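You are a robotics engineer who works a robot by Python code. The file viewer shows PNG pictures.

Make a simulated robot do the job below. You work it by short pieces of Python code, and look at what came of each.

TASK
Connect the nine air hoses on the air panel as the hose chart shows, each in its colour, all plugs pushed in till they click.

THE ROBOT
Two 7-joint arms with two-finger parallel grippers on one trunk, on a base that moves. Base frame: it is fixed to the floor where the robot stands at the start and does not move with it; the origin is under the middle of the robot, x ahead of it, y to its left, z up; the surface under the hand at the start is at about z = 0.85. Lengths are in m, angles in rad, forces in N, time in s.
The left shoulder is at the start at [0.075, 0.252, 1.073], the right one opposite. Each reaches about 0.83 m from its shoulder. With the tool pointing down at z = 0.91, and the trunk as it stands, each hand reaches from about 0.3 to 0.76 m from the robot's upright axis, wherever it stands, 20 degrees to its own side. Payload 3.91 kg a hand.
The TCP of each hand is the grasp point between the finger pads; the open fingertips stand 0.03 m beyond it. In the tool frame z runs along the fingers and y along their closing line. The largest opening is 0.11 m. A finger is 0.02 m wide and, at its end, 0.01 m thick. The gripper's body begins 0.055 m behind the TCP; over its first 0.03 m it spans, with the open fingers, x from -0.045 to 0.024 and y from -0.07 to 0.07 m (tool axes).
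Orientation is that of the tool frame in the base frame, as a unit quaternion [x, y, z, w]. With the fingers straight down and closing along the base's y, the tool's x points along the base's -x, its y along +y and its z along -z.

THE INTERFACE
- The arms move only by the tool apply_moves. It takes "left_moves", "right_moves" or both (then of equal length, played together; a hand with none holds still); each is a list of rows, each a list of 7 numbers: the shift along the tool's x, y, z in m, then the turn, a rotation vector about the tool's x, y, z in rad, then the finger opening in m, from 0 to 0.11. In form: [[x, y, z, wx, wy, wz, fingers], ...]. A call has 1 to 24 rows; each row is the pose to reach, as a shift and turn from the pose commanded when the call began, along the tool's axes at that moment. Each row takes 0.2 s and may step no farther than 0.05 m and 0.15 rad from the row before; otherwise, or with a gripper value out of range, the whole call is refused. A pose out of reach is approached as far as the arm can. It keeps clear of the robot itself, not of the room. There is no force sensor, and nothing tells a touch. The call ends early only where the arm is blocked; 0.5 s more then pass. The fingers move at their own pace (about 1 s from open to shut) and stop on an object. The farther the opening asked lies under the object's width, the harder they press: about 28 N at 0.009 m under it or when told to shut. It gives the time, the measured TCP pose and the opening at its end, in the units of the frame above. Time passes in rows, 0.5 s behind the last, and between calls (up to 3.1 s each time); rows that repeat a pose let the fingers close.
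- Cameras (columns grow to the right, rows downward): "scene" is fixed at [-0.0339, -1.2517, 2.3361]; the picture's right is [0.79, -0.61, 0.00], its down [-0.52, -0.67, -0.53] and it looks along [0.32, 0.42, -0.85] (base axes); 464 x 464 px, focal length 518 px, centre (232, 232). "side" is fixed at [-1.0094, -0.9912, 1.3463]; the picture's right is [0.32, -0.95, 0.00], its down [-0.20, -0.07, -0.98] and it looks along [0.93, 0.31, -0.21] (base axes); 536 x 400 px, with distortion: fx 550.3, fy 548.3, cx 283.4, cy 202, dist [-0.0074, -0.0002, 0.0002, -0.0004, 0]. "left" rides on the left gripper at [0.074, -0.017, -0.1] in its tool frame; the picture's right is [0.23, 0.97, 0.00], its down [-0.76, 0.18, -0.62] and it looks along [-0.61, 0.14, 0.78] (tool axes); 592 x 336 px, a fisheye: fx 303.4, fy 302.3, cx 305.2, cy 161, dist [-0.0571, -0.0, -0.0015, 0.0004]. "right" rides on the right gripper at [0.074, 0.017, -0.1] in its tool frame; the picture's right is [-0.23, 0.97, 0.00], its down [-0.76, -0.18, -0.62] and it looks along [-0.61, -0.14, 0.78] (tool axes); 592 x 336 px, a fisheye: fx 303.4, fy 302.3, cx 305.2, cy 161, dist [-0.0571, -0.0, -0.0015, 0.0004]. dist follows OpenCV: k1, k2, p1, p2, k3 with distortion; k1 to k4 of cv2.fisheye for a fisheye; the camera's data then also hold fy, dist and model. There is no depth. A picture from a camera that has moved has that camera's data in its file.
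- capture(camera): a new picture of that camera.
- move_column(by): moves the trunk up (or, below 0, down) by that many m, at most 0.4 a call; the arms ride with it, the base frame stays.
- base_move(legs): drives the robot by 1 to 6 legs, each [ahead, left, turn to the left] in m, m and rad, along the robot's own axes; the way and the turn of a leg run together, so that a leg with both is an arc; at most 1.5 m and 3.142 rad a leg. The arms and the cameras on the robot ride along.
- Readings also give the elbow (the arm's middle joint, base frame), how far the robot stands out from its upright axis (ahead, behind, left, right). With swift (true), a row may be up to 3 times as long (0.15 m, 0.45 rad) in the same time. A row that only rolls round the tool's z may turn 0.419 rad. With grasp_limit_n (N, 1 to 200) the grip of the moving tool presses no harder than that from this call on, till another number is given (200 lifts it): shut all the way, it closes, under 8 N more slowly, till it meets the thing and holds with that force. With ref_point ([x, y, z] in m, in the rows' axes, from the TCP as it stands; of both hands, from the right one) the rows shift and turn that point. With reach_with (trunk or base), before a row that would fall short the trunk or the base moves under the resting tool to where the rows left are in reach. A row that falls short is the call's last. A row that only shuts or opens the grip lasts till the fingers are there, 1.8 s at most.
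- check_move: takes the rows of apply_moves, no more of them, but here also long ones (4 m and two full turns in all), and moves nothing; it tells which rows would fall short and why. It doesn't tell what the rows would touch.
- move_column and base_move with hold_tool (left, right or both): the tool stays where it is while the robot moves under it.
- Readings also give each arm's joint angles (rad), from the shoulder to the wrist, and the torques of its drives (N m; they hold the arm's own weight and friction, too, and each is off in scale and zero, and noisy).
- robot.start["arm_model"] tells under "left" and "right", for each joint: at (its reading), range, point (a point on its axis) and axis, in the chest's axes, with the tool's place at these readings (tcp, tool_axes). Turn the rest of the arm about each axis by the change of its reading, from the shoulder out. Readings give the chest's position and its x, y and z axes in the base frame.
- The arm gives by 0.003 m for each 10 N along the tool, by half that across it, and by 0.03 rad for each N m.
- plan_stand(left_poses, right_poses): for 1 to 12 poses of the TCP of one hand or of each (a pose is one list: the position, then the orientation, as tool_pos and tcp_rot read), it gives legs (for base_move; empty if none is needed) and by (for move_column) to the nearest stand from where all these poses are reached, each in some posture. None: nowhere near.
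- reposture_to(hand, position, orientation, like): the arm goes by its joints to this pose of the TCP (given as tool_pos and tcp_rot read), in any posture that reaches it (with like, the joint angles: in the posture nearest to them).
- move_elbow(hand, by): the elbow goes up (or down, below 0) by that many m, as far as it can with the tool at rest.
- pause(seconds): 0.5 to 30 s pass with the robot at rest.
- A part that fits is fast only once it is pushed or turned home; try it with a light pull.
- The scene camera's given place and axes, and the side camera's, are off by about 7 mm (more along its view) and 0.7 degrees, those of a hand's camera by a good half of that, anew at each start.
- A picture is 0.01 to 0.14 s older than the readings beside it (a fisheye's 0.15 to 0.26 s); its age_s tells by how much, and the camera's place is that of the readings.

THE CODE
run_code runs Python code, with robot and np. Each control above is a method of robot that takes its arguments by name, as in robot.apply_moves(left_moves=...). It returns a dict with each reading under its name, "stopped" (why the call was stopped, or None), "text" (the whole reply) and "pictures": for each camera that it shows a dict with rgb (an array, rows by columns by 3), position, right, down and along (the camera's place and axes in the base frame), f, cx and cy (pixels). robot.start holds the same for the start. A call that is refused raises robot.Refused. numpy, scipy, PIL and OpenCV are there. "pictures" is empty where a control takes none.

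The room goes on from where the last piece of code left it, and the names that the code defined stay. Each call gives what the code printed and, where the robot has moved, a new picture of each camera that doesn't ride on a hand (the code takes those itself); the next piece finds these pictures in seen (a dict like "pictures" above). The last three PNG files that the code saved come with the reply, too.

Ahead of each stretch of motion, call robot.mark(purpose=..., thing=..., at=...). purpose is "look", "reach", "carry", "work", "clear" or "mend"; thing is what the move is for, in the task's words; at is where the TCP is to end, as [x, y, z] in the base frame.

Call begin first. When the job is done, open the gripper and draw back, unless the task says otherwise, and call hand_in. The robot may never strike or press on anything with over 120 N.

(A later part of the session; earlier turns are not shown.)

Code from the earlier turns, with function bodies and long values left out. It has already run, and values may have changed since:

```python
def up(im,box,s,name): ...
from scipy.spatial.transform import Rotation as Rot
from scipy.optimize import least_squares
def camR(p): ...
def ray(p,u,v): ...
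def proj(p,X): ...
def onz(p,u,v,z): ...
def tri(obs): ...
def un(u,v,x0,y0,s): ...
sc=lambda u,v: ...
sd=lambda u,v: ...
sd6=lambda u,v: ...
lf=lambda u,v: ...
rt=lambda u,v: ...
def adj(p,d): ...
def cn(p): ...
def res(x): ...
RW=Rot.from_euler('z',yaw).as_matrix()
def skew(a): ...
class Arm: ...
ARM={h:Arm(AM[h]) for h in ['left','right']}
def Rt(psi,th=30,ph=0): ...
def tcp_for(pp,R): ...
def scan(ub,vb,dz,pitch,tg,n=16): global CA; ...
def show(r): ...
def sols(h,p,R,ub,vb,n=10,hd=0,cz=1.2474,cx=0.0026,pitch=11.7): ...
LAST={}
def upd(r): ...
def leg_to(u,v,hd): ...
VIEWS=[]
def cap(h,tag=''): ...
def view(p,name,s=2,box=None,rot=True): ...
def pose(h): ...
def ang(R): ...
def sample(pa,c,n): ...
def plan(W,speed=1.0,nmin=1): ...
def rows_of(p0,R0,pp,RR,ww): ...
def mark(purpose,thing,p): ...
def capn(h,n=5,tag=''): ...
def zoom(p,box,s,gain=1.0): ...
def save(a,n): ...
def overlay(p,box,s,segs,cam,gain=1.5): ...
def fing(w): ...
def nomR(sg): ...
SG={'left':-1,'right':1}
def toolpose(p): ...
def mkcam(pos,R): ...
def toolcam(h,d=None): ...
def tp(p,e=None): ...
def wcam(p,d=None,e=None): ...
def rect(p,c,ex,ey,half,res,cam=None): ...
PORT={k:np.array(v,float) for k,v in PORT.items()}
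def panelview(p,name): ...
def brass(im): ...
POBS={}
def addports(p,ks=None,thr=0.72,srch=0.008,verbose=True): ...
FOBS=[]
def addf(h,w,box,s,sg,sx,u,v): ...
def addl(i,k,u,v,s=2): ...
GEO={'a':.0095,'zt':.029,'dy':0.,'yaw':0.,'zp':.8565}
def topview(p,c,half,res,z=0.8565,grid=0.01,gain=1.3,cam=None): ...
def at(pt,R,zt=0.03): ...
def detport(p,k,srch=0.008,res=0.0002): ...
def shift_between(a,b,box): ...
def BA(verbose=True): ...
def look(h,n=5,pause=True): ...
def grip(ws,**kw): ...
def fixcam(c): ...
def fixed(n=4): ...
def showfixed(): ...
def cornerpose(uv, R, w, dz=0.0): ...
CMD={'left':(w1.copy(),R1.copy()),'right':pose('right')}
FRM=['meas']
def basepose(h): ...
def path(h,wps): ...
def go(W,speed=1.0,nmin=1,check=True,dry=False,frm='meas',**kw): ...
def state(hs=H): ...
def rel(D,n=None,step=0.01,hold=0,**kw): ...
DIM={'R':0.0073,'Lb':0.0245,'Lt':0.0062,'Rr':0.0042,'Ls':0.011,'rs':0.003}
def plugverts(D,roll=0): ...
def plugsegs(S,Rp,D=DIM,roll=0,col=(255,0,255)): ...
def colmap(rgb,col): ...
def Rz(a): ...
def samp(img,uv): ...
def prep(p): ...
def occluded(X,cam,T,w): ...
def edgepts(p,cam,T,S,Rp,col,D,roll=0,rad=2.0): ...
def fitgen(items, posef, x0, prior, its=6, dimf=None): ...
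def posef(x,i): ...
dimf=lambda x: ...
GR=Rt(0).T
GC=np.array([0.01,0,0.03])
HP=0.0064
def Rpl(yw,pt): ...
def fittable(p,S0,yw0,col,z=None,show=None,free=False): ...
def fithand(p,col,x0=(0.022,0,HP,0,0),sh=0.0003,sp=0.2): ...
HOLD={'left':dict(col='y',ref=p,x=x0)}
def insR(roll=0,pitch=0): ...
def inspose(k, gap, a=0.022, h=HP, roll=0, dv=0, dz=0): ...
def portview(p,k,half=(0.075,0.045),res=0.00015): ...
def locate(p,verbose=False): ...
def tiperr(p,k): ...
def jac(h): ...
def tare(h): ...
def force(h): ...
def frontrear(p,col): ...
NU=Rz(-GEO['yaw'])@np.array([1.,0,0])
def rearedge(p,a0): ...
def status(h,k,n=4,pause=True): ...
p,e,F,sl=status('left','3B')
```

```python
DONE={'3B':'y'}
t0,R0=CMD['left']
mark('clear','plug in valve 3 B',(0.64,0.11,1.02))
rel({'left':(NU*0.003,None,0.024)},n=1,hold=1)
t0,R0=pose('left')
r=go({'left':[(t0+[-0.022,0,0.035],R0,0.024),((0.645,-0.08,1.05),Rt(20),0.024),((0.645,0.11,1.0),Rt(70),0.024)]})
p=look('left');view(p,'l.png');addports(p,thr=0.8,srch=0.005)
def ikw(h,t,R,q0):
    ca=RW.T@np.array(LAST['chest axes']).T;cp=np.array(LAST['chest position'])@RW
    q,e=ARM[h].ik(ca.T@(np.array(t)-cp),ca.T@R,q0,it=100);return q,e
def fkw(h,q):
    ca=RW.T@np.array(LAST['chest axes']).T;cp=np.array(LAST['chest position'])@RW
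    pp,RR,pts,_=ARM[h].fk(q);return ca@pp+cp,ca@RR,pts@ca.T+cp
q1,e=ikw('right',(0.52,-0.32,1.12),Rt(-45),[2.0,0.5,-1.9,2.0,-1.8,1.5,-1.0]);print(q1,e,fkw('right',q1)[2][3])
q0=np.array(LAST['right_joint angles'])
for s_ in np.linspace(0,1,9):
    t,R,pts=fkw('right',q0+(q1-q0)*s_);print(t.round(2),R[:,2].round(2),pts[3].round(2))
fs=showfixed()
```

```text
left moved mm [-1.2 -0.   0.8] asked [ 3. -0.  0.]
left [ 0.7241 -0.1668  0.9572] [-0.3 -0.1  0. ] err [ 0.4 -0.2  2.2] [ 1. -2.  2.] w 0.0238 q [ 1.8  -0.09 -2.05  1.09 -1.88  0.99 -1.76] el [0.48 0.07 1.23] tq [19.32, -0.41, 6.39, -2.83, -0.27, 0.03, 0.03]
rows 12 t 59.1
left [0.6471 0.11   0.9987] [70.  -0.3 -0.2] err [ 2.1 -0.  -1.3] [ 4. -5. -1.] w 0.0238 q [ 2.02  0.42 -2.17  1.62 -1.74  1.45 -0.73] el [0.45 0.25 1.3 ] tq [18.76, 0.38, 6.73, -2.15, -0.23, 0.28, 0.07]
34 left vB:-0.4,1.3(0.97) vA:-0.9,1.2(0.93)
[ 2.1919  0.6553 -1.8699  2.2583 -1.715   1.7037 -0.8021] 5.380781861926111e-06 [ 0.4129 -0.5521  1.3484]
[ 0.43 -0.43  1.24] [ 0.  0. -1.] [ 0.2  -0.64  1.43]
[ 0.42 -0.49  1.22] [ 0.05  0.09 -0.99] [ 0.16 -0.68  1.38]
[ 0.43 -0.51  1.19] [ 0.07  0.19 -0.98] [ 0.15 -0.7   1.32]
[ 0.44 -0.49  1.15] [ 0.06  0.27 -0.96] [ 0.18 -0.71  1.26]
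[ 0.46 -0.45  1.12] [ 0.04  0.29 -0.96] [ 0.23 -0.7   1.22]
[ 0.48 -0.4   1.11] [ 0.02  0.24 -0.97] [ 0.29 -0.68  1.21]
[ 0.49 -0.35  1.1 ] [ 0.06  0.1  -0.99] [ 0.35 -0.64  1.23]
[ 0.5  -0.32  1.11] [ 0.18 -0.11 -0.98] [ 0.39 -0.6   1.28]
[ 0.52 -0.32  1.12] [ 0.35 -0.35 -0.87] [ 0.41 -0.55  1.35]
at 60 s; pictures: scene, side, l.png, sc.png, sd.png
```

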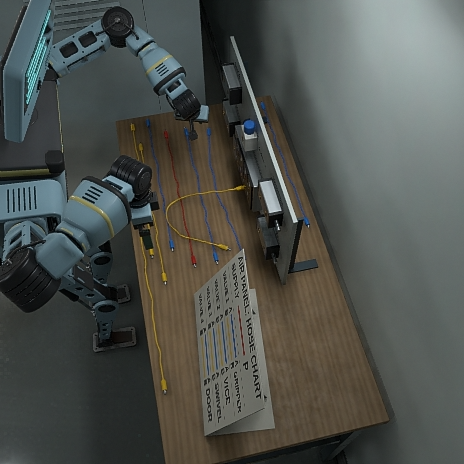

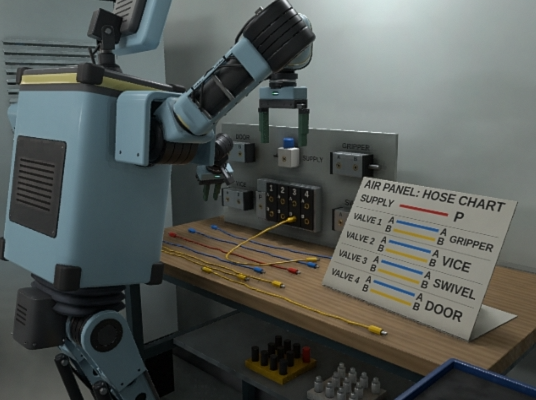

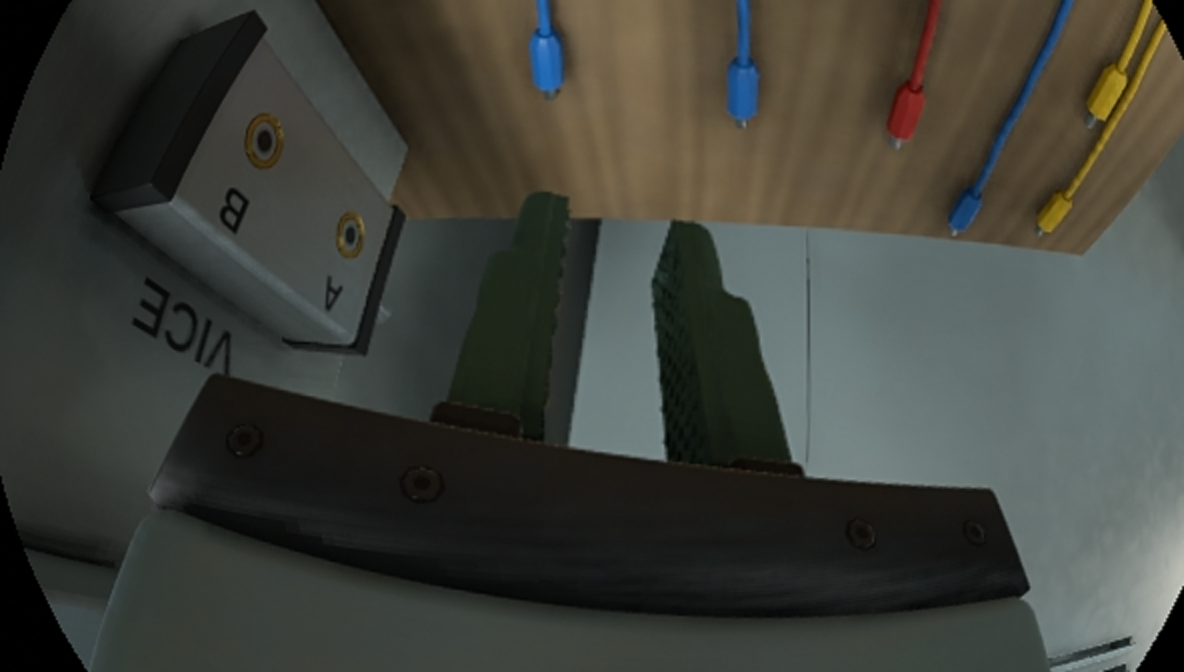

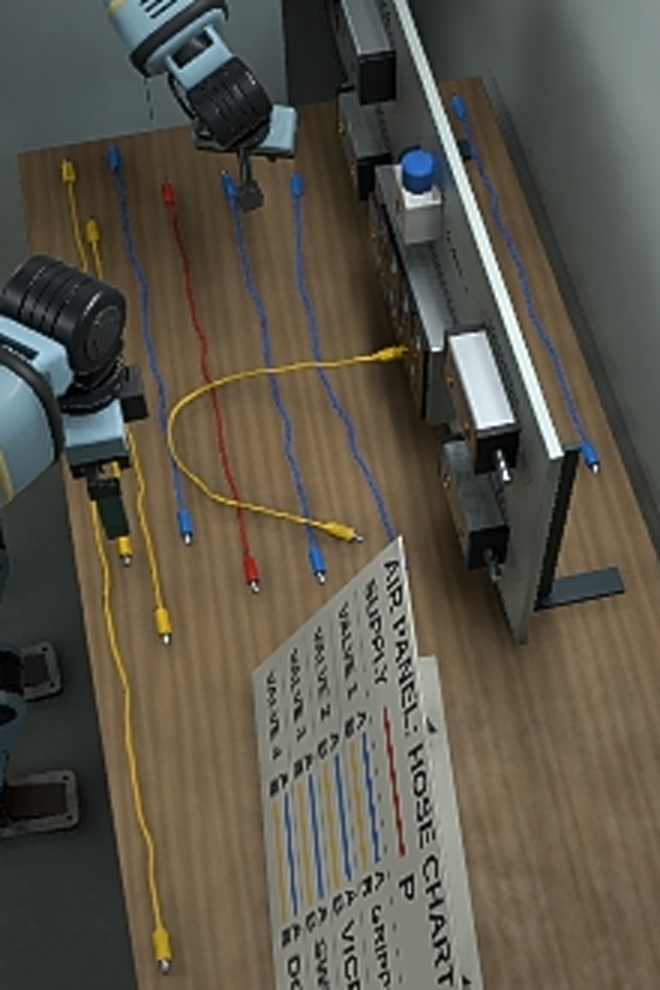

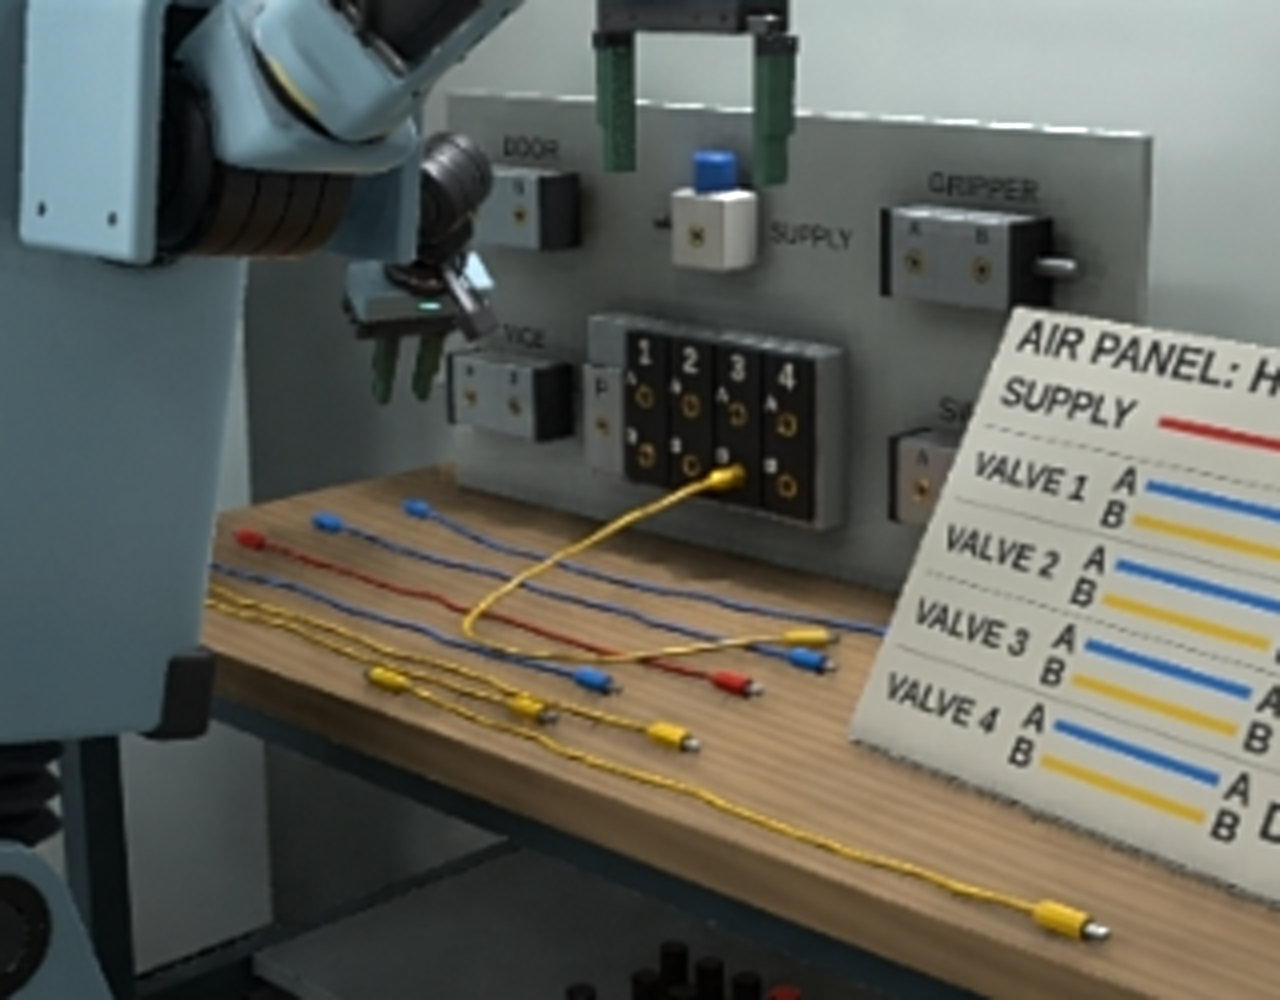

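```python
pr=capn('right',6);save(topview(pr,(0.64,-0.34),(0.08,0.06),0.00018),'a.png')
tR=np.array((0.54,-0.30,1.08));RR=Rt(-25)
q1,e=ikw('right',tR,RR,q1);print(q1,e)
mark('reach','other plug of the first yellow hose',tR)
r=upd(robot.reposture_to(hand='right',position=[float(x) for x in RW@tR],orientation=[float(x) for x in Rot.from_matrix(RW@RR).as_quat()],like=[float(x) for x in q1]))
CMD['right']=(tR,RR);print(r['stopped'],r['time']);pr=look('right',6);state();view(pr,'r.png');addports(pr,thr=0.8,srch=0.006)
```

```text
[ 2.1084  0.6681 -1.9224  2.274  -1.9341  1.5338 -1.0765] 0.00014974731905544923
Traceback (most recent call last):
  File "code53", line 6, in <module>
    r=upd(robot.reposture_to(hand='right',position=[float(x) for x in RW@tR],orientation=[float(x) for x in Rot.from_matrix(RW@RR).as_quat()],like=[float(x) for x in q1]))
          ~~~~~~~~~~~~~~~~~~^^^^^^^^^^^^^^^^^^^^^^^^^^^^^^^^^^^^^^^^^^^^^^^^^^^^^^^^^^^^^^^^^^^^^^^^^^^^^^^^^^^^^^^^^^^^^^^^^^^^^^^^^^^^^^^^^^^^^^^^^^^^^^^^^^^^^^^^^^^^^^
Refused: it found no way there; nothing moved
at 60 s; pictures: scene, side, a.png
```

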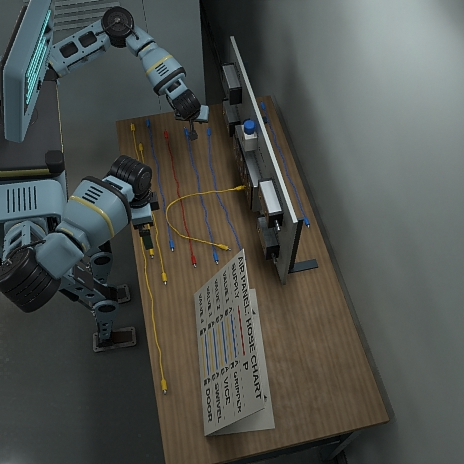

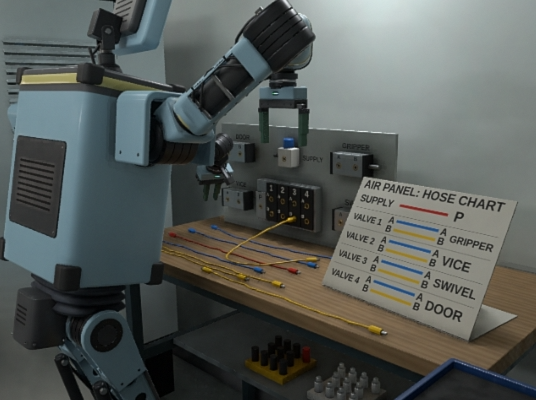

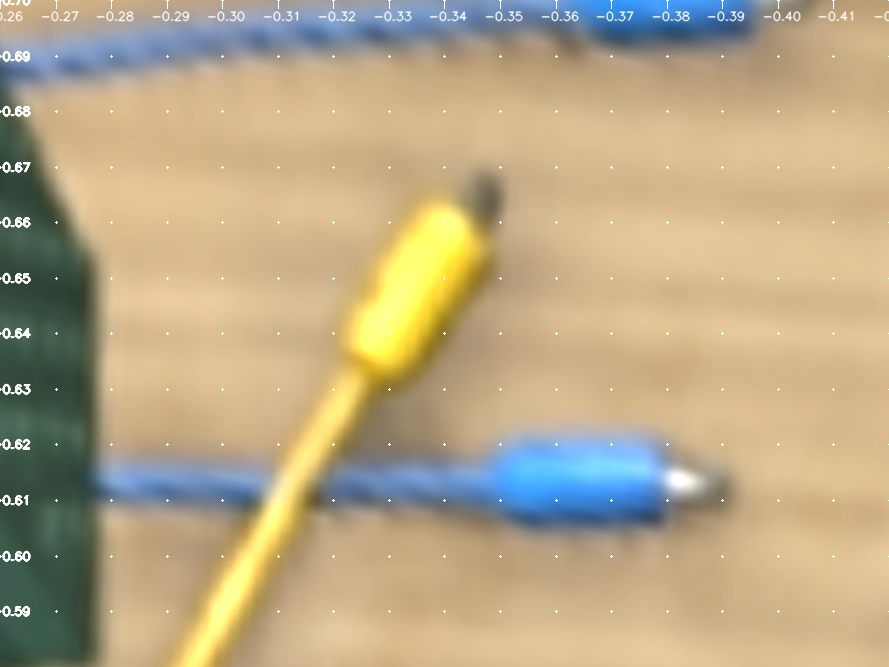

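```python
def try_repost(h,cands):
    for tR,RR,ql in cands:
        q1,e=ikw(h,tR,RR,ql);q0=np.array(LAST[h+'_joint angles'])
        pts=np.array([fkw(h,q0+(q1-q0)*s_)[0] for s_ in np.linspace(0,1,11)])
        print(tR,q1.round(2),round(e,4),'elbow',fkw(h,q1)[2][3].round(2),'path u max',pts[:,0].max().round(2),'z min',pts[:,2].min().round(2),'v',pts[:,1].min().round(2))
        try:
            mark('reach','other plug of the first yellow hose',tR)
            r=upd(robot.reposture_to(hand=h,position=[float(x) for x in RW@tR],orientation=[float(x) for x in Rot.from_matrix(RW@RR).as_quat()],like=[float(x) for x in q1]))
            CMD[h]=(np.array(tR),RR);print('ok',r['stopped'],r['time']);return True
        except robot.Refused as ex: print('  refused',ex)
    return False
ok=try_repost('right',[(np.array((0.55,-0.31,1.08)),Rt(-25),[1.6,0.7,-1.5,2.2,-2.1,1.7,-1.1]),(np.array((0.55,-0.33,1.06)),Rt(-25,20),[1.5,0.8,-1.5,2.1,-2.0,1.6,-1.2]),(np.array((0.54,-0.35,1.05)),Rt(-20,20),[1.2,0.8,-1.2,2.1,-2.2,1.7,-1.4])])
if ok:
    pr=look('right',6);state();view(pr,'r.png');addports(pr,thr=0.8,srch=0.006)
```

```text
[ 0.55 -0.31  1.08] [ 1.72  0.74 -1.51  2.25 -2.08  1.8  -1.26] 0.0001 elbow [ 0.42 -0.57  1.23] path u max 0.55 z min 1.07 v -0.53
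ok None 65.1
left [0.6468 0.1102 0.9988] [69.7 -0.1 -0.2] err [ 1.8  0.2 -1.2] [-0. -3. -5.] w 0.0238 q [ 2.02  0.42 -2.17  1.62 -1.74  1.45 -0.74] el [0.45 0.24 1.3 ] tq [18.45, -0.37, 6.49, -2.15, -0.36, 0.4, 0.07]
right [ 0.5491 -0.3099  1.0804] [-25.1   0.    0.1] err [-0.9  0.1  0.4] [ 2. -1. -2.] w 0.1096 q [ 1.72  0.74 -1.51  2.25 -2.08  1.8  -1.26] el [ 0.42 -0.57  1.23] tq [15.35, 0.65, 8.11, 0.33, -0.64, 0.42, 0.12]
36 right 1A:0.4,0.3(0.94) 1B:0.6,-0.0(0.92) 2A:0.0,0.3(0.96) 2B:0.1,-0.0(0.94) 3A:-0.3,0.3(0.96) 4A:-0.5,0.2(0.97) 4B:-0.4,0.0(0.95) sA:-1.1,-0.0(0.95) sB:-1.1,0.1(0.94)
at 66 s; pictures: scene, side, r.png
```

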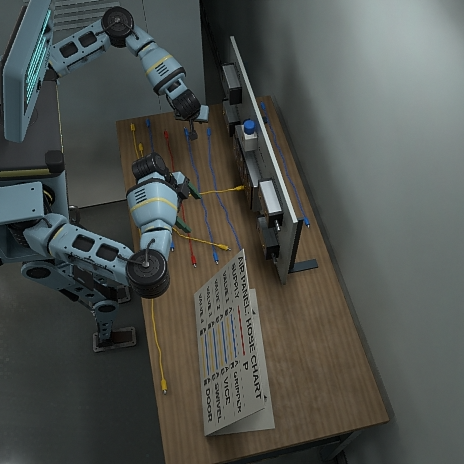

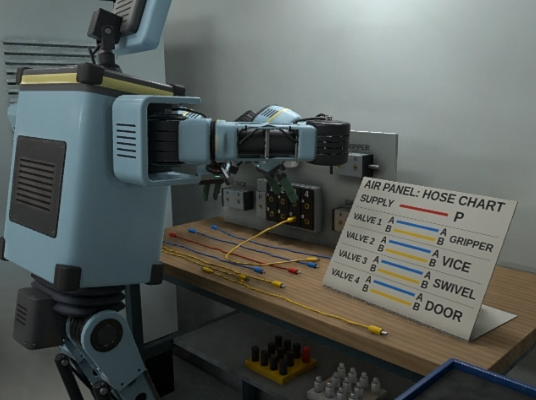

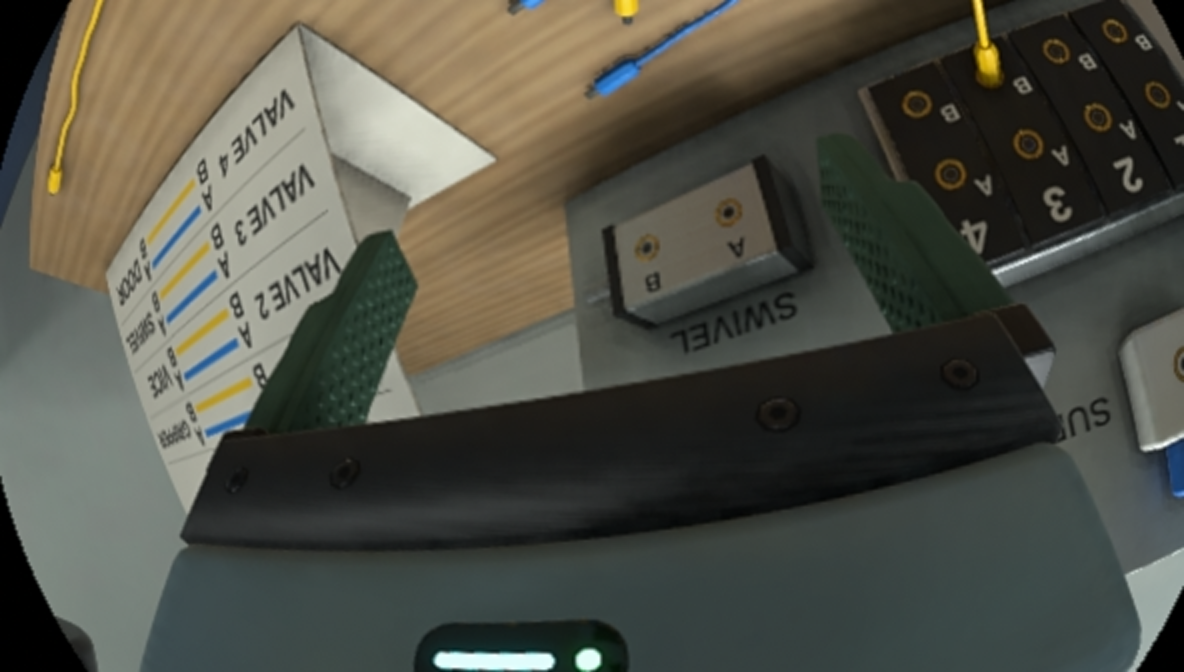

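```python
BA(1)
def sdbox(X,lo,hi):
    c=(np.array(lo)+hi)/2;d=np.abs(X-c)-(np.array(hi)-lo)/2;return np.linalg.norm(np.maximum(d,0),axis=1)+np.minimum(d.max(1),0)
CH0=np.array([0.520,-0.478,0.853]);CHa=np.array([0.470,-0.893,0.853])-CH0;CHb=np.array([0.669,-0.493,1.113])-CH0
def sdquad(X):
    A=np.array([CHa,CHb]).T;st_=np.clip(np.linalg.lstsq(A,(X-CH0).T,rcond=None)[0],0,1);return np.linalg.norm(X-CH0-(A@st_).T,axis=1)-0.004
def envs():
    B={'panel':((.80,-.50,.85),(.815,.235,1.222)),'postL':((.815,.17,.85),(.84,.215,1.2)),'footL':((.815,.17,.85),(.93,.215,.856)),'valve':((.757,-.25,.903),(.80,.012,1.04)),'vice':((.758,.06,.922),(.80,.195,.988)),'vrod':((.772,.19,.948),(.788,.228,.962)),'drod':((.772,.18,1.118),(.788,.218,1.132)),'swiv':((.755,-.447,.922),(.80,-.318,.988)),'grip':((.755,-.437,1.09),(.80,-.308,1.158)),'door':((.758,.05,1.09),(.80,.185,1.158)),'supply':((.757,-.153,1.095),(.80,-.093,1.2)),'lockers':((-1,.555,0),(1.2,1,2))}
    for k in DONE: B['plug'+k]=(PORT[k]+[-0.031,-.0068,-.0068],PORT[k]+[0,.0068,.0068])
    return B
def handpts(h,w):
    g=lambda *a:np.array(np.meshgrid(*a)).reshape(3,-1).T
    f=[g([-.01,0,.01],[s*w/2,s*(w/2+t)],zs) for s in(-1,1) for t,zs in[(.01,np.linspace(.03,0,5)),(.016,np.linspace(0,-.02,4)),(.022,np.linspace(-.025,-.055,5))]]
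    body=g(np.linspace(-.045,.024,9),np.linspace(-.054,.054,13),np.linspace(-.055,-.11,5))
    Pp=np.vstack(f+[body]);rad=np.zeros(len(Pp));nm=['finger']*(len(Pp)-len(body))+['body']*len(body)
    ex=[([.078,SG[h]*.017,-.106],.024,'cam'),([.05,SG[h]*.01,-.125],.015,'cam'),([0,0,-.135],.045,'wrist'),([0,0,-.19],.062,'wrist')]
    return np.vstack([Pp,[e[0] for e in ex]]),np.r_[rad,[e[1] for e in ex]],nm+[e[2] for e in ex]
def clearance(W,frm='meas',thr=0.02,speed=0.5):
    FRM[0]=frm;pas,S,n=plan(W,speed);B=envs();ALL={}
    for h in S:
        q=np.array(LAST[h+'_joint angles']);best={};ALL[h]=[]
        for i,(t,R,w) in enumerate(zip(*S[h])):
            q,e=ikw(h,t,R,q);pts=fkw(h,q)[2];Pp,rad,nm=handpts(h,w);X=Pp@R.T+t
            arm=np.vstack([np.linspace(pts[5],pts[3],8)[1:],np.linspace(pts[3],pts[1],6)[1:]]);X=np.vstack([X,arm]);rad=np.r_[rad,np.full(len(arm),.06)];nm=nm+['arm']*len(arm)
            ds={k:sdbox(X,*b)-rad for k,b in B.items()};ds['chart']=sdquad(X)-rad;ds['table']=np.where(np.array(nm)=='finger',1,sdbox(X,(.355,-.97,.81),(.976,.31,.85))-rad)
            for k,d in ds.items():
                j=d.argmin()
                if d[j]<best.get(k,(9,))[0]: best[k]=(round(float(d[j]),3),nm[j],f'{i+1}/{n}')
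        print(h,'clear:',{k:v for k,v in best.items() if v[0]<thr},'end q',q.round(2),'el',pts[3].round(2))
def pickpose(S,yw,back=0.0,up=0.0,a=0.0225,roll=0,w=0.02):
    R=Rt(np.degrees(yw),30,roll);d=np.array([np.cos(yw),np.sin(yw)]);return cornerpose(np.array(S[:2])-d*(a+back),R,w,up),R
S=np.array([0.659,-0.3425]);yw=np.radians(-31)
a_=pickpose(S,yw,0.004,0.022);clearance({'right':[(*a_,0.023)]})
mark('reach','other plug of the first yellow hose',a_[0])
go({'right':[(a_[0]+[-0.025,0.012,0.06],a_[1],0.023),(*a_,0.023)]})
pr=look('right',6);view(pr,'r.png');addports(pr,thr=0.8,srch=0.005);locate(pr,True);S,yw,im=fittable(pr,S,yw,'y');save(im,'a.png')
```

```text
rms 0.33 max 2.3 {'a': 0.0098, 'zt': 0.0297, 'dy': 0.0007, 'yaw': 0.0053, 'zp': 0.8571}
left [ 0.9 -0.2  1.3  2.1 -0.9 -0.3] +- [0.3 0.2 0.5 1.  1.2 1.2]
right [-4.5  1.3 -2.6 -0.1 -5.9  4.7] +- [0.4 0.4 0.7 1.7 2.  1.5]
right clear: {} end q [ 1.46  0.63 -1.69  1.79 -2.42  1.46 -1.29] el [ 0.42 -0.55  1.15]
rows 5 t 67.1
right [ 0.6309 -0.3256  0.9045] [-30.8  -0.3  -0.3] err [ 0.1 -0.   1.5] [-7. -2.  3.] w 0.0234 q [ 1.46  0.63 -1.69  1.79 -2.42  1.46 -1.29] el [ 0.42 -0.54  1.15] tq [16.82, 1.47, 8.07, 1.77, -0.76, 0.34, 0.11]
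37 right 4A:-0.7,-0.7(0.99) 4B:-0.6,-0.8(0.98)
pose corr [-0.   0.2  0.3  0.1 -0.2  0.1]
right shoulder [ 0.6571 -0.3427  0.8568] yaw -32.1 pitch -0.0 rms 0.5 117 | in hand mm [ 24.   -1.5 -15.3] yaw -1.4
at 68 s; pictures: scene, side, r.png, a.png
```

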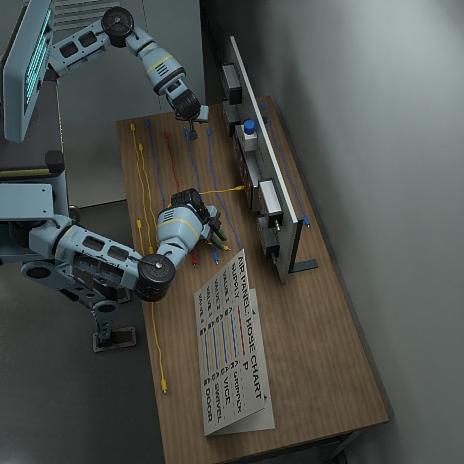

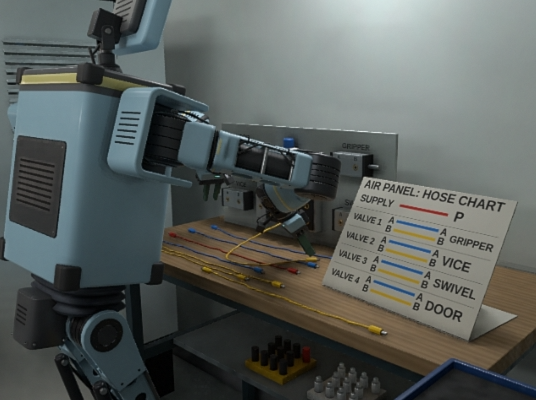

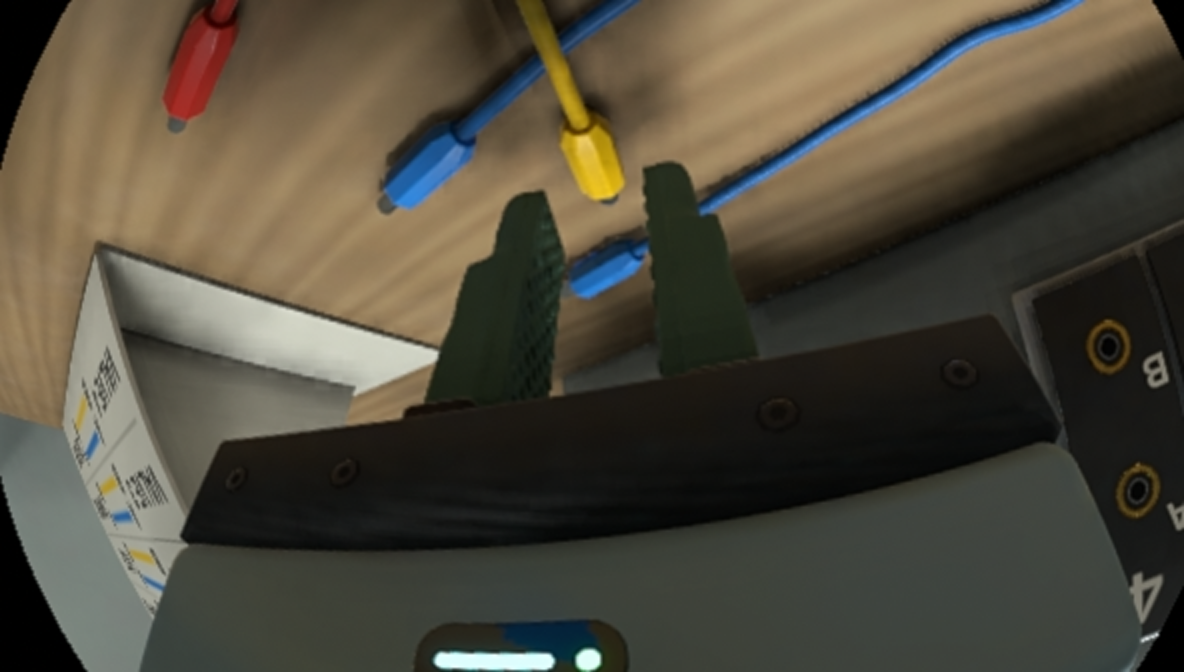

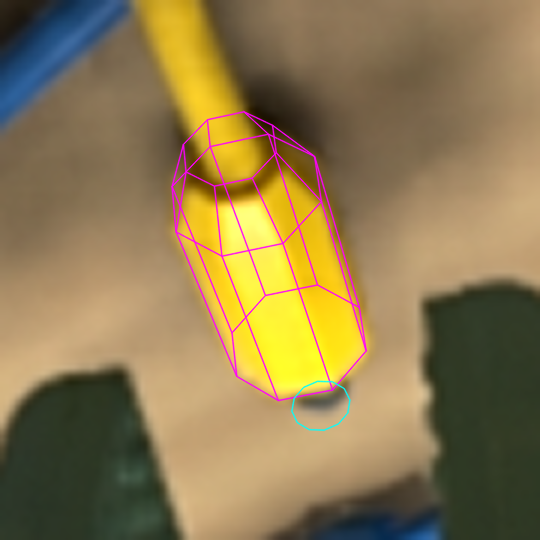

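```python
ZT=0.8503
addf('right',.0234,(254,33),6,-1,1,*(np.array([0,0])+0)) if False else None
def delta(p,tgt):
    t,R=tp(p);return tgt[0]-t,Rot.from_matrix(tgt[1]@R.T).as_rotvec()
def descend(items,w=None,up=-0.0008,roll=None):
    D={}
    for h,(p,S,yw) in items.items():
        tare(h);d,rv=delta(p,pickpose(S,yw,0,up,roll=(roll or {}).get(h,0),w=0.012));D[h]=(d,rv,(w or {}).get(h))
    rel(D,n=3)
    for h in items: force(h)
def takehold(hs,col):
    grip({h:0.0 for h in hs});ps=look(list(hs),6);ims=[]
    for h,p in zip(hs,ps):
        force(h);t,R=tp(p);zc=(t+R@GC)[2];af,ar=frontrear(p,col);ln=af-ar;pt=(ln-0.02985)*0.55/0.0299
        x,im=fithand(p,col,(af,0,HP,0,pt));ims.append(im)
        print('   corner z',zc.round(4),'front,rear',round(af*1e3,2),round(ar*1e3,2),'len',round(ln*1e3,2),'pitch deg',np.degrees(pt).round(1))
        HOLD[h]=dict(col=col,ref=p,af0=af,ar0=ar,ar=ar,zc=zc,x=x)
    save(np.hstack(ims),'a.png');return ps
mark('reach','other plug of the first yellow hose',pickpose(S,yw)[0])
descend({'right':(pr,S,yw)})
p=look('right',4);S2,yw2,im=fittable(p,S,yw,'y');save(im,'b.png')
ps=takehold(['right'],'y');state(['right'])
```

```text
right moved mm [  1.   -2.6 -21.9] asked [  0.9  -1.7 -22.5]
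right [ 0.6322 -0.328   0.8811] [-32.1  -0.2  -0. ] err [ 0.4 -0.8  0.6] [-6. -4.  5.] w 0.0234 q [ 1.42  0.62 -1.7   1.75 -2.45  1.43 -1.27] el [ 0.42 -0.54  1.14] tq [16.83, 1.1, 7.74, 2.28, -0.69, 0.51, 0.18]
right pushes with N [-0.3  0.  -0.6]
right shoulder [ 0.6576 -0.3428  0.8568] yaw -32.8 pitch -0.0 rms 0.42 121 | in hand mm [22.1  0.5  6.6] yaw -0.8
grip {'right': 0.0118} None
right pushes with N [ 2.2  1.4 -4.1]
right in hand: shoulder mm [22.3  -0.2   6.23] yaw,pitch [ 0.2 -0.9] +- [0.52 0.16 0.29] [0.4 0.6] tip [34.3  -0.16  6.04] rms 0.37 61
   corner z 0.8493 front,rear 22.64 -3.84 len 26.48 pitch deg -3.6
right [ 0.6332 -0.3285  0.8806] [-32.1  -0.3  -0.1] err [ 1.5 -1.3  0.1] [-8. -4.  5.] w 0.0118 q [ 1.42  0.62 -1.7   1.75 -2.45  1.43 -1.26] el [ 0.42 -0.54  1.14] tq [16.29, 0.25, 7.5, 1.77, -0.62, -0.07, 0.13]
at 70 s; pictures: scene, side, b.png, a.png
```

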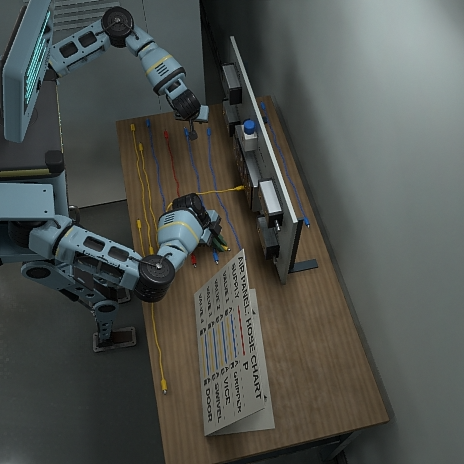

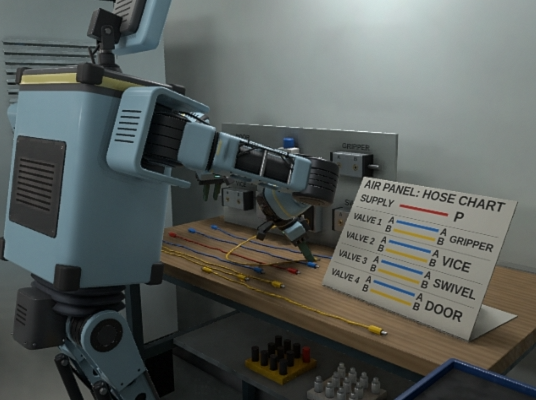

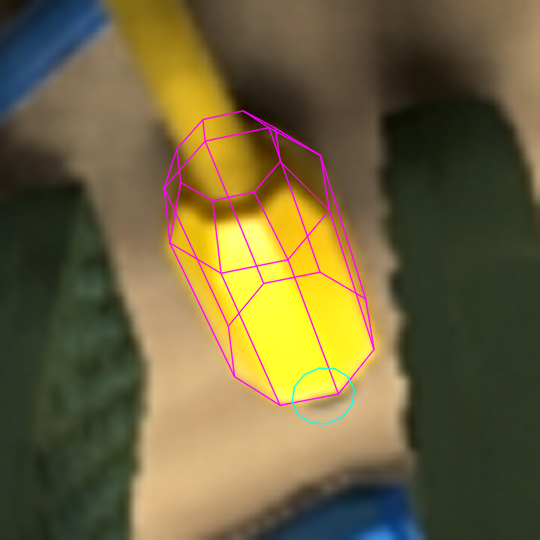

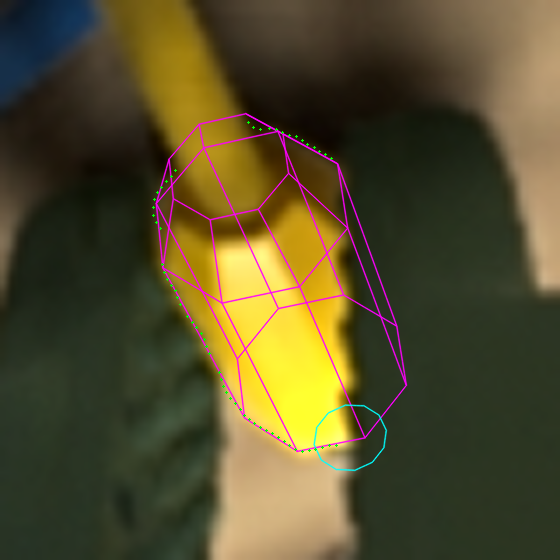

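```python
def sethold(h,pitch_deg=None,h0=0.0065):
    H_=HOLD[h];pt=(H_['af0']-H_['ar0']-0.02985)*0.55/0.0299 if pitch_deg is None else np.radians(pitch_deg)
    hs=h0+max(0,pt)*0.0236;H_['pitch']=pt;H_['a']=H_['af0']-(hs-HP)/0.45;H_['h']=hs+pt*DIM['Ls'];print(h,'a',round(H_['a']*1e3,1),'tip h',round(H_['h']*1e3,2),'pitch',np.degrees(pt).round(1))
def inspose(h,k,gap,roll=0,dv=0,dz=0):
    H_=HOLD[h];R=Rt(np.degrees(-GEO['yaw']),30-np.degrees(H_['pitch']),roll);tip=GC+GR@np.array([H_['a']+DIM['Ls'],0,H_['h']])
    return PORT[k]+Rz(-GEO['yaw'])@np.array([-gap,dv,dz])-R@tip,R
sethold('right',-3.0)
a_=inspose('right','sB',0.015,-12);b_=inspose('right','sB',-0.013,-12);t0,R0=pose('right')
W={'right':[(t0+[0.003,0,0.04],R0,0),((0.668,-0.375,0.965),Rt(-8,32,-10),0),(*a_,0)]}
clearance({'right':W['right']+[(*b_,0)]},thr=0.04)
```

```text
right a 22.4 tip h 5.87 pitch -3.0
right clear: {'swiv': (0.003, 'finger', '12/12'), 'grip': (0.038, 'body', '12/12'), 'chart': (0.038, 'body', '10/12')} end q [ 1.65  0.77 -1.74  1.61 -2.29  1.15 -2.12] el [ 0.41 -0.58  1.21]
at 70 s; pictures: none, as the robot has not moved
```

```python
def measure(h,k,pause=True,n=6):
    p=look(h,n,pause);addports(p,thr=0.8,srch=0.004);locate(p,True);H_=HOLD[h];af,ar=frontrear(p,H_['col']);ar=rearedge(p,H_['ar'])
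    print('   w',LAST[h+'_width'],'front/rear change mm',round((af-H_['af0'])*1e3,2),round((ar-H_['ar0'])*1e3,2));e=tiperr(p,k);return p,e
mark('carry','yellow plug to SWIVEL B',a_[0])
go(W,speed=0.7)
p,e=measure('right','sB');save(portview(p,'sB'),'a.png');view(p,'r.png');x,im=fithand(p,'y',HOLD['right']['x']);save(im,'b.png')
```

```text
rows 7 t 72.0
right [ 0.6981 -0.4099  0.9723] [  0.1  -2.6 -11.7] err [-0.8 -2.5 -0.5] [ 6.  5. -4.] w 0.0118 q [ 1.66  0.83 -1.76  1.74 -2.32  1.18 -2.05] el [ 0.4  -0.6   1.21] tq [17.58, 0.5, 8.95, 0.93, -0.81, 0.33, 0.16]
40 right 4B:-1.2,-1.5(0.95) sA:-1.6,-1.3(0.95)
pose corr [ 0.1  1.2  0.9  0.3 -0.2  0.1]
   w 0.0118 front/rear change mm -0.02 0.1
right sB tip rel. port mm [-15.49  -0.9   -0.42] axis yaw,pitch [-0.3 -0.3]
right in hand: shoulder mm [23.78 -0.32  5.62] yaw,pitch [ 0.5 -1.9] +- [0.47 0.18 0.28] [0.4 0.6] tip [35.77 -0.2   5.23] rms 0.2 43
at 73 s; pictures: scene, side, a.png, r.png, b.png
```

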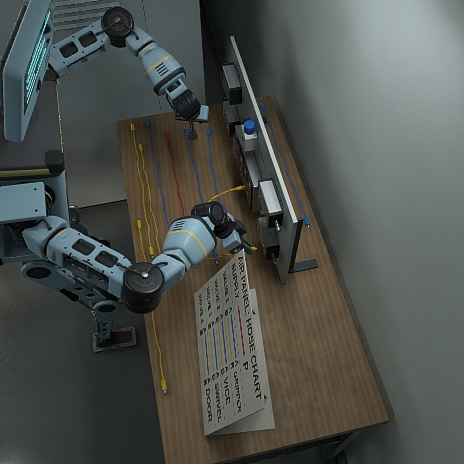

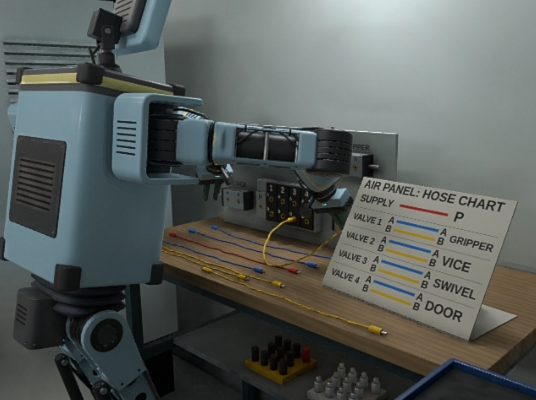

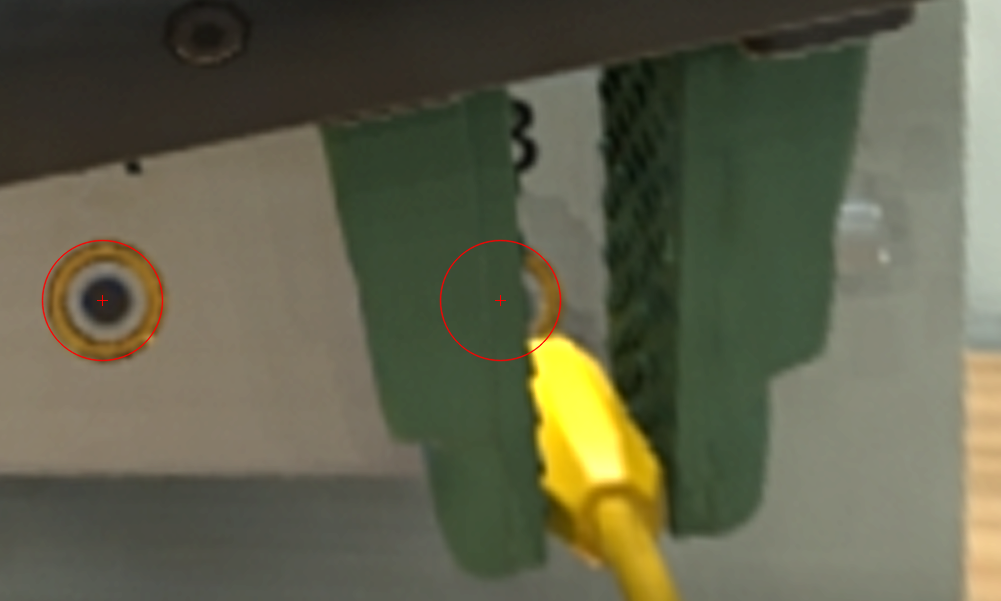

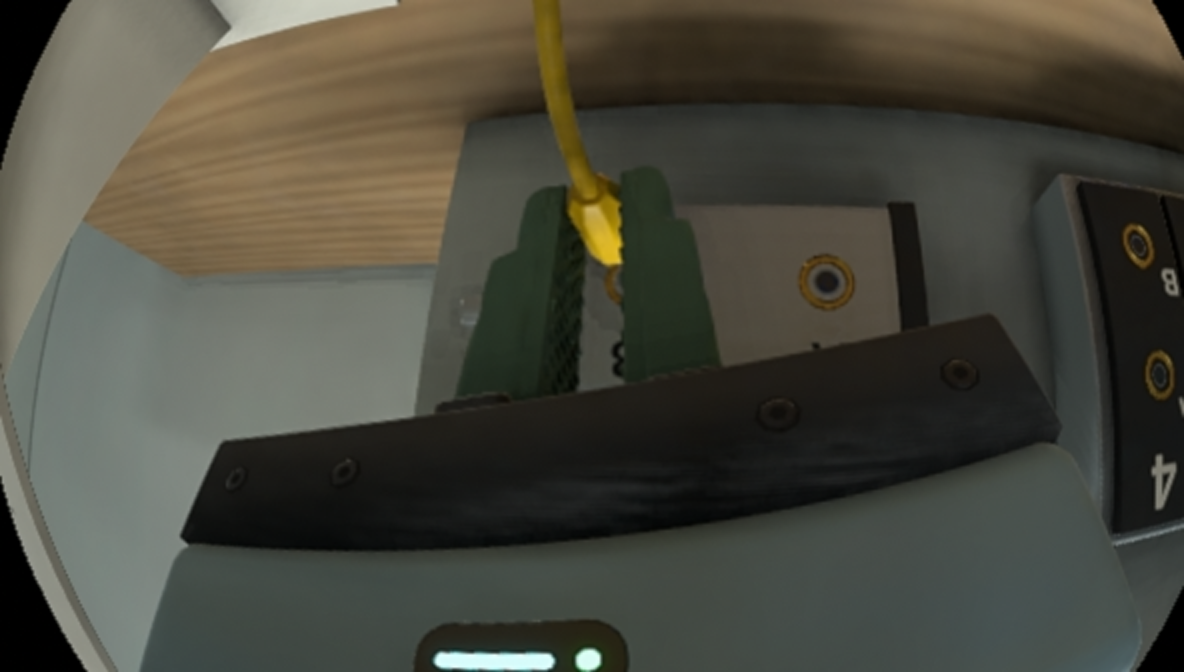

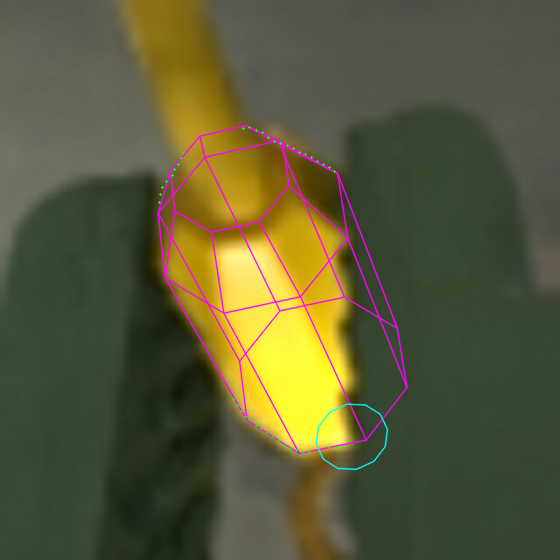

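```python
c=proj(toolcam('right'),GC+GR@[0.008,0,HP])[0].round().astype(int)-40
addf('right',.0118,c,7,1,1,347,128);addf('right',.0118,c,7,-1,1,158,172)
c=proj(toolcam('left'),GC+GR@[0.008,0,HP])[0].round().astype(int)-40
addf('left',.0118,c,7,-1,1,215,134);addf('left',.0118,c,7,1,1,407,180)
BA(1)
for h,w,sg,sx,uv in FOBS: print(h,w,sg,sx,(proj(toolcam(h),[sx*GEO['a'],sg*(w/2+GEO['dy']),GEO['zt']])[0]-uv).round(1),end=' | ')
print();print({k:PORT[k] for k in('sA','sB')})
H_=HOLD['right'];H_['af0'],H_['ar0']=frontrear(H_['ref'],'y');H_['ar']=H_['ar0'];print(H_['af0'],H_['ar0']);sethold('right',-3.0)
e=tiperr(p,'sB')
d=Rz(-GEO['yaw'])@(np.array([-0.005,0,0])-e)
rel({'right':(d,)},n=2)
p,e=measure('right','sB');save(portview(p,'sB'),'a.png')
```

```text
rms 0.36 max 2.3 {'a': 0.0097, 'zt': 0.0298, 'dy': 0.0008, 'yaw': 0.0045, 'zp': 0.8569}
left [ 1.   0.   1.2  2.4 -0.7 -0.2] +- [0.2 0.2 0.5 1.  1.2 1.2]
right [-4.3  1.2 -3.  -0.2 -6.4  4.9] +- [0.3 0.3 0.6 1.6 1.9 1.4]
left 0.1099 -1 1 [-0.2  0.4] | left 0.1099 -1 -1 [-1.1  2.1] | left 0.1099 1 1 [-0.3 -0. ] | left 0.1099 1 -1 [-0.2 -0.4] | right 0.1096 -1 1 [-0.  -0.2] | right 0.1096 -1 -1 [ 0.4 -0.3] | right 0.1096 1 1 [0.  0.1] | right 0.1096 1 -1 [0.1 0.2] | left 0.0218 -1 1 [-0.8  0.7] | left 0.0218 1 1 [-0.1  0. ] | left 0.0218 1 -1 [ 0.5 -1.5] | right 0.0118 1 1 [-0.3  0.2] | right 0.0118 -1 1 [-0.2 -0.2] | left 0.0118 -1 1 [0.9 0. ] | left 0.0118 1 1 [ 0.7 -0.9] | 
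{'sA': array([ 0.7567, -0.3535,  0.9501]), 'sB': array([ 0.7564, -0.4132,  0.9501])}
0.022861299549202574 -0.003787613088361838
right a 22.6 tip h 5.87 pitch -3.0
right sB tip rel. port mm [-15.67  -0.61  -0.19] axis yaw,pitch [-0.4 -0.3]
right moved mm [ 9.6  2.8 -0.6] asked [10.7  0.6  0.2]
right [ 0.7075 -0.4071  0.9714] [ -0.   -2.6 -11.6] err [-2.1 -0.3 -1.6] [ 7.  5. -6.] w 0.0118 q [ 1.66  0.81 -1.75  1.69 -2.3   1.17 -2.07] el [ 0.4  -0.59  1.21] tq [18.55, 0.59, 8.79, 0.83, -0.76, 0.23, 0.14]
41 right 4B:-0.3,0.7(0.94) sA:-0.1,0.8(0.95)
pose corr [-0.2  0.  -0.5 -0.1  0.1  0.1]
   w 0.0118 front/rear change mm 0.23 0.16
right sB tip rel. port mm [-5.45  1.2  -0.88] axis yaw,pitch [-0.4 -0.3]
at 74 s; pictures: scene, side, a.png
```

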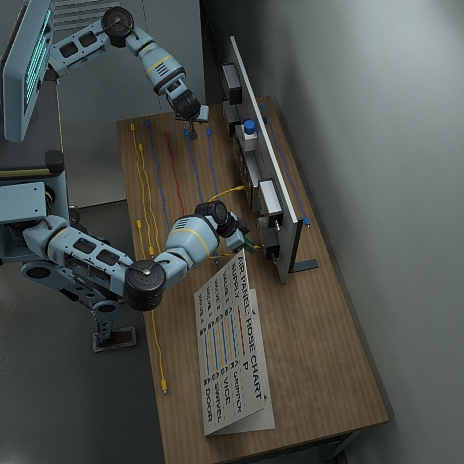

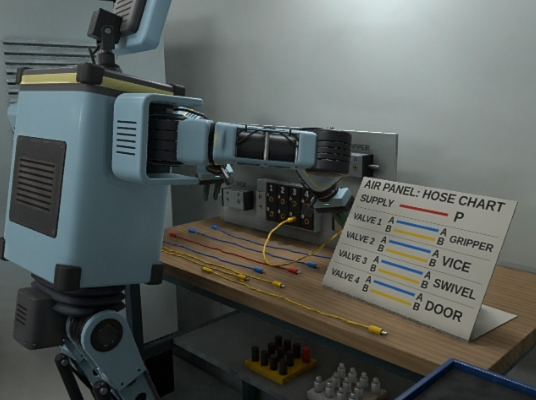

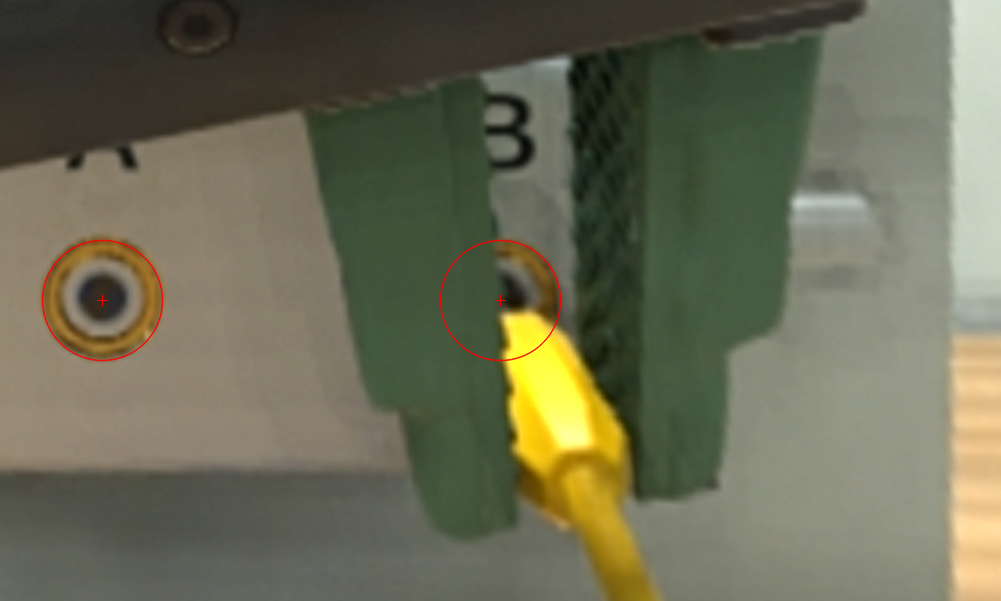

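```python
def locate(p,verbose=False):
    ks=[k for j,k in POBS if j==p['id']];t0=tp(p)[0]
    if not ks: print('no ports seen');return
    X=np.array([PORT[k] for k in ks]);U=np.array([POBS[(p['id'],k)] for k in ks]);sg=np.array([[0.2+0.5*(np.linalg.norm(u-[305,161])/250)**2] for u in U])
    s=least_squares(lambda e:np.r_[((proj(wcam(p,None,e),X)-U)/sg).ravel(),e[:3]/.0007,e[3:]/.0013],np.zeros(6),loss='soft_l1',f_scale=2,x_scale=1e-3);p['e']=s.x
    if verbose: print('pose corr',(s.x*1e3).round(1))
locate(p,True);e=tiperr(p,'sB')
d=Rz(-GEO['yaw'])@(np.array([-0.002,0,0])-e)
rel({'right':(d,)},n=1)
p,e=measure('right','sB');save(portview(p,'sB'),'a.png')
```

```text
pose corr [-0.3  0.  -0.7 -0.   0.1  0. ]
right sB tip rel. port mm [-5.55  1.22 -1.07] axis yaw,pitch [-0.4 -0.3]
right moved mm [ 5.4 -1.7  1.4] asked [ 3.5 -1.2  1.1]
right [ 0.7127 -0.409   0.9731] [ -0.   -2.6 -11.6] err [-0.4 -0.9 -1. ] [ 7.  5. -6.] w 0.0118 q [ 1.66  0.8  -1.75  1.68 -2.3   1.16 -2.08] el [ 0.41 -0.59  1.21] tq [18.87, 0.41, 9.08, 0.65, -0.77, 0.27, 0.16]
42 right 4B:-0.9,0.2(0.94) sA:-0.5,0.4(0.96)
pose corr [-0.3  0.4 -0.3  0.1  0.1  0.1]
   w 0.0118 front/rear change mm 0.06 0.13
right sB tip rel. port mm [-1.13  0.07  0.25] axis yaw,pitch [-0.3 -0.3]
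at 75 s; pictures: scene, side, a.png
```

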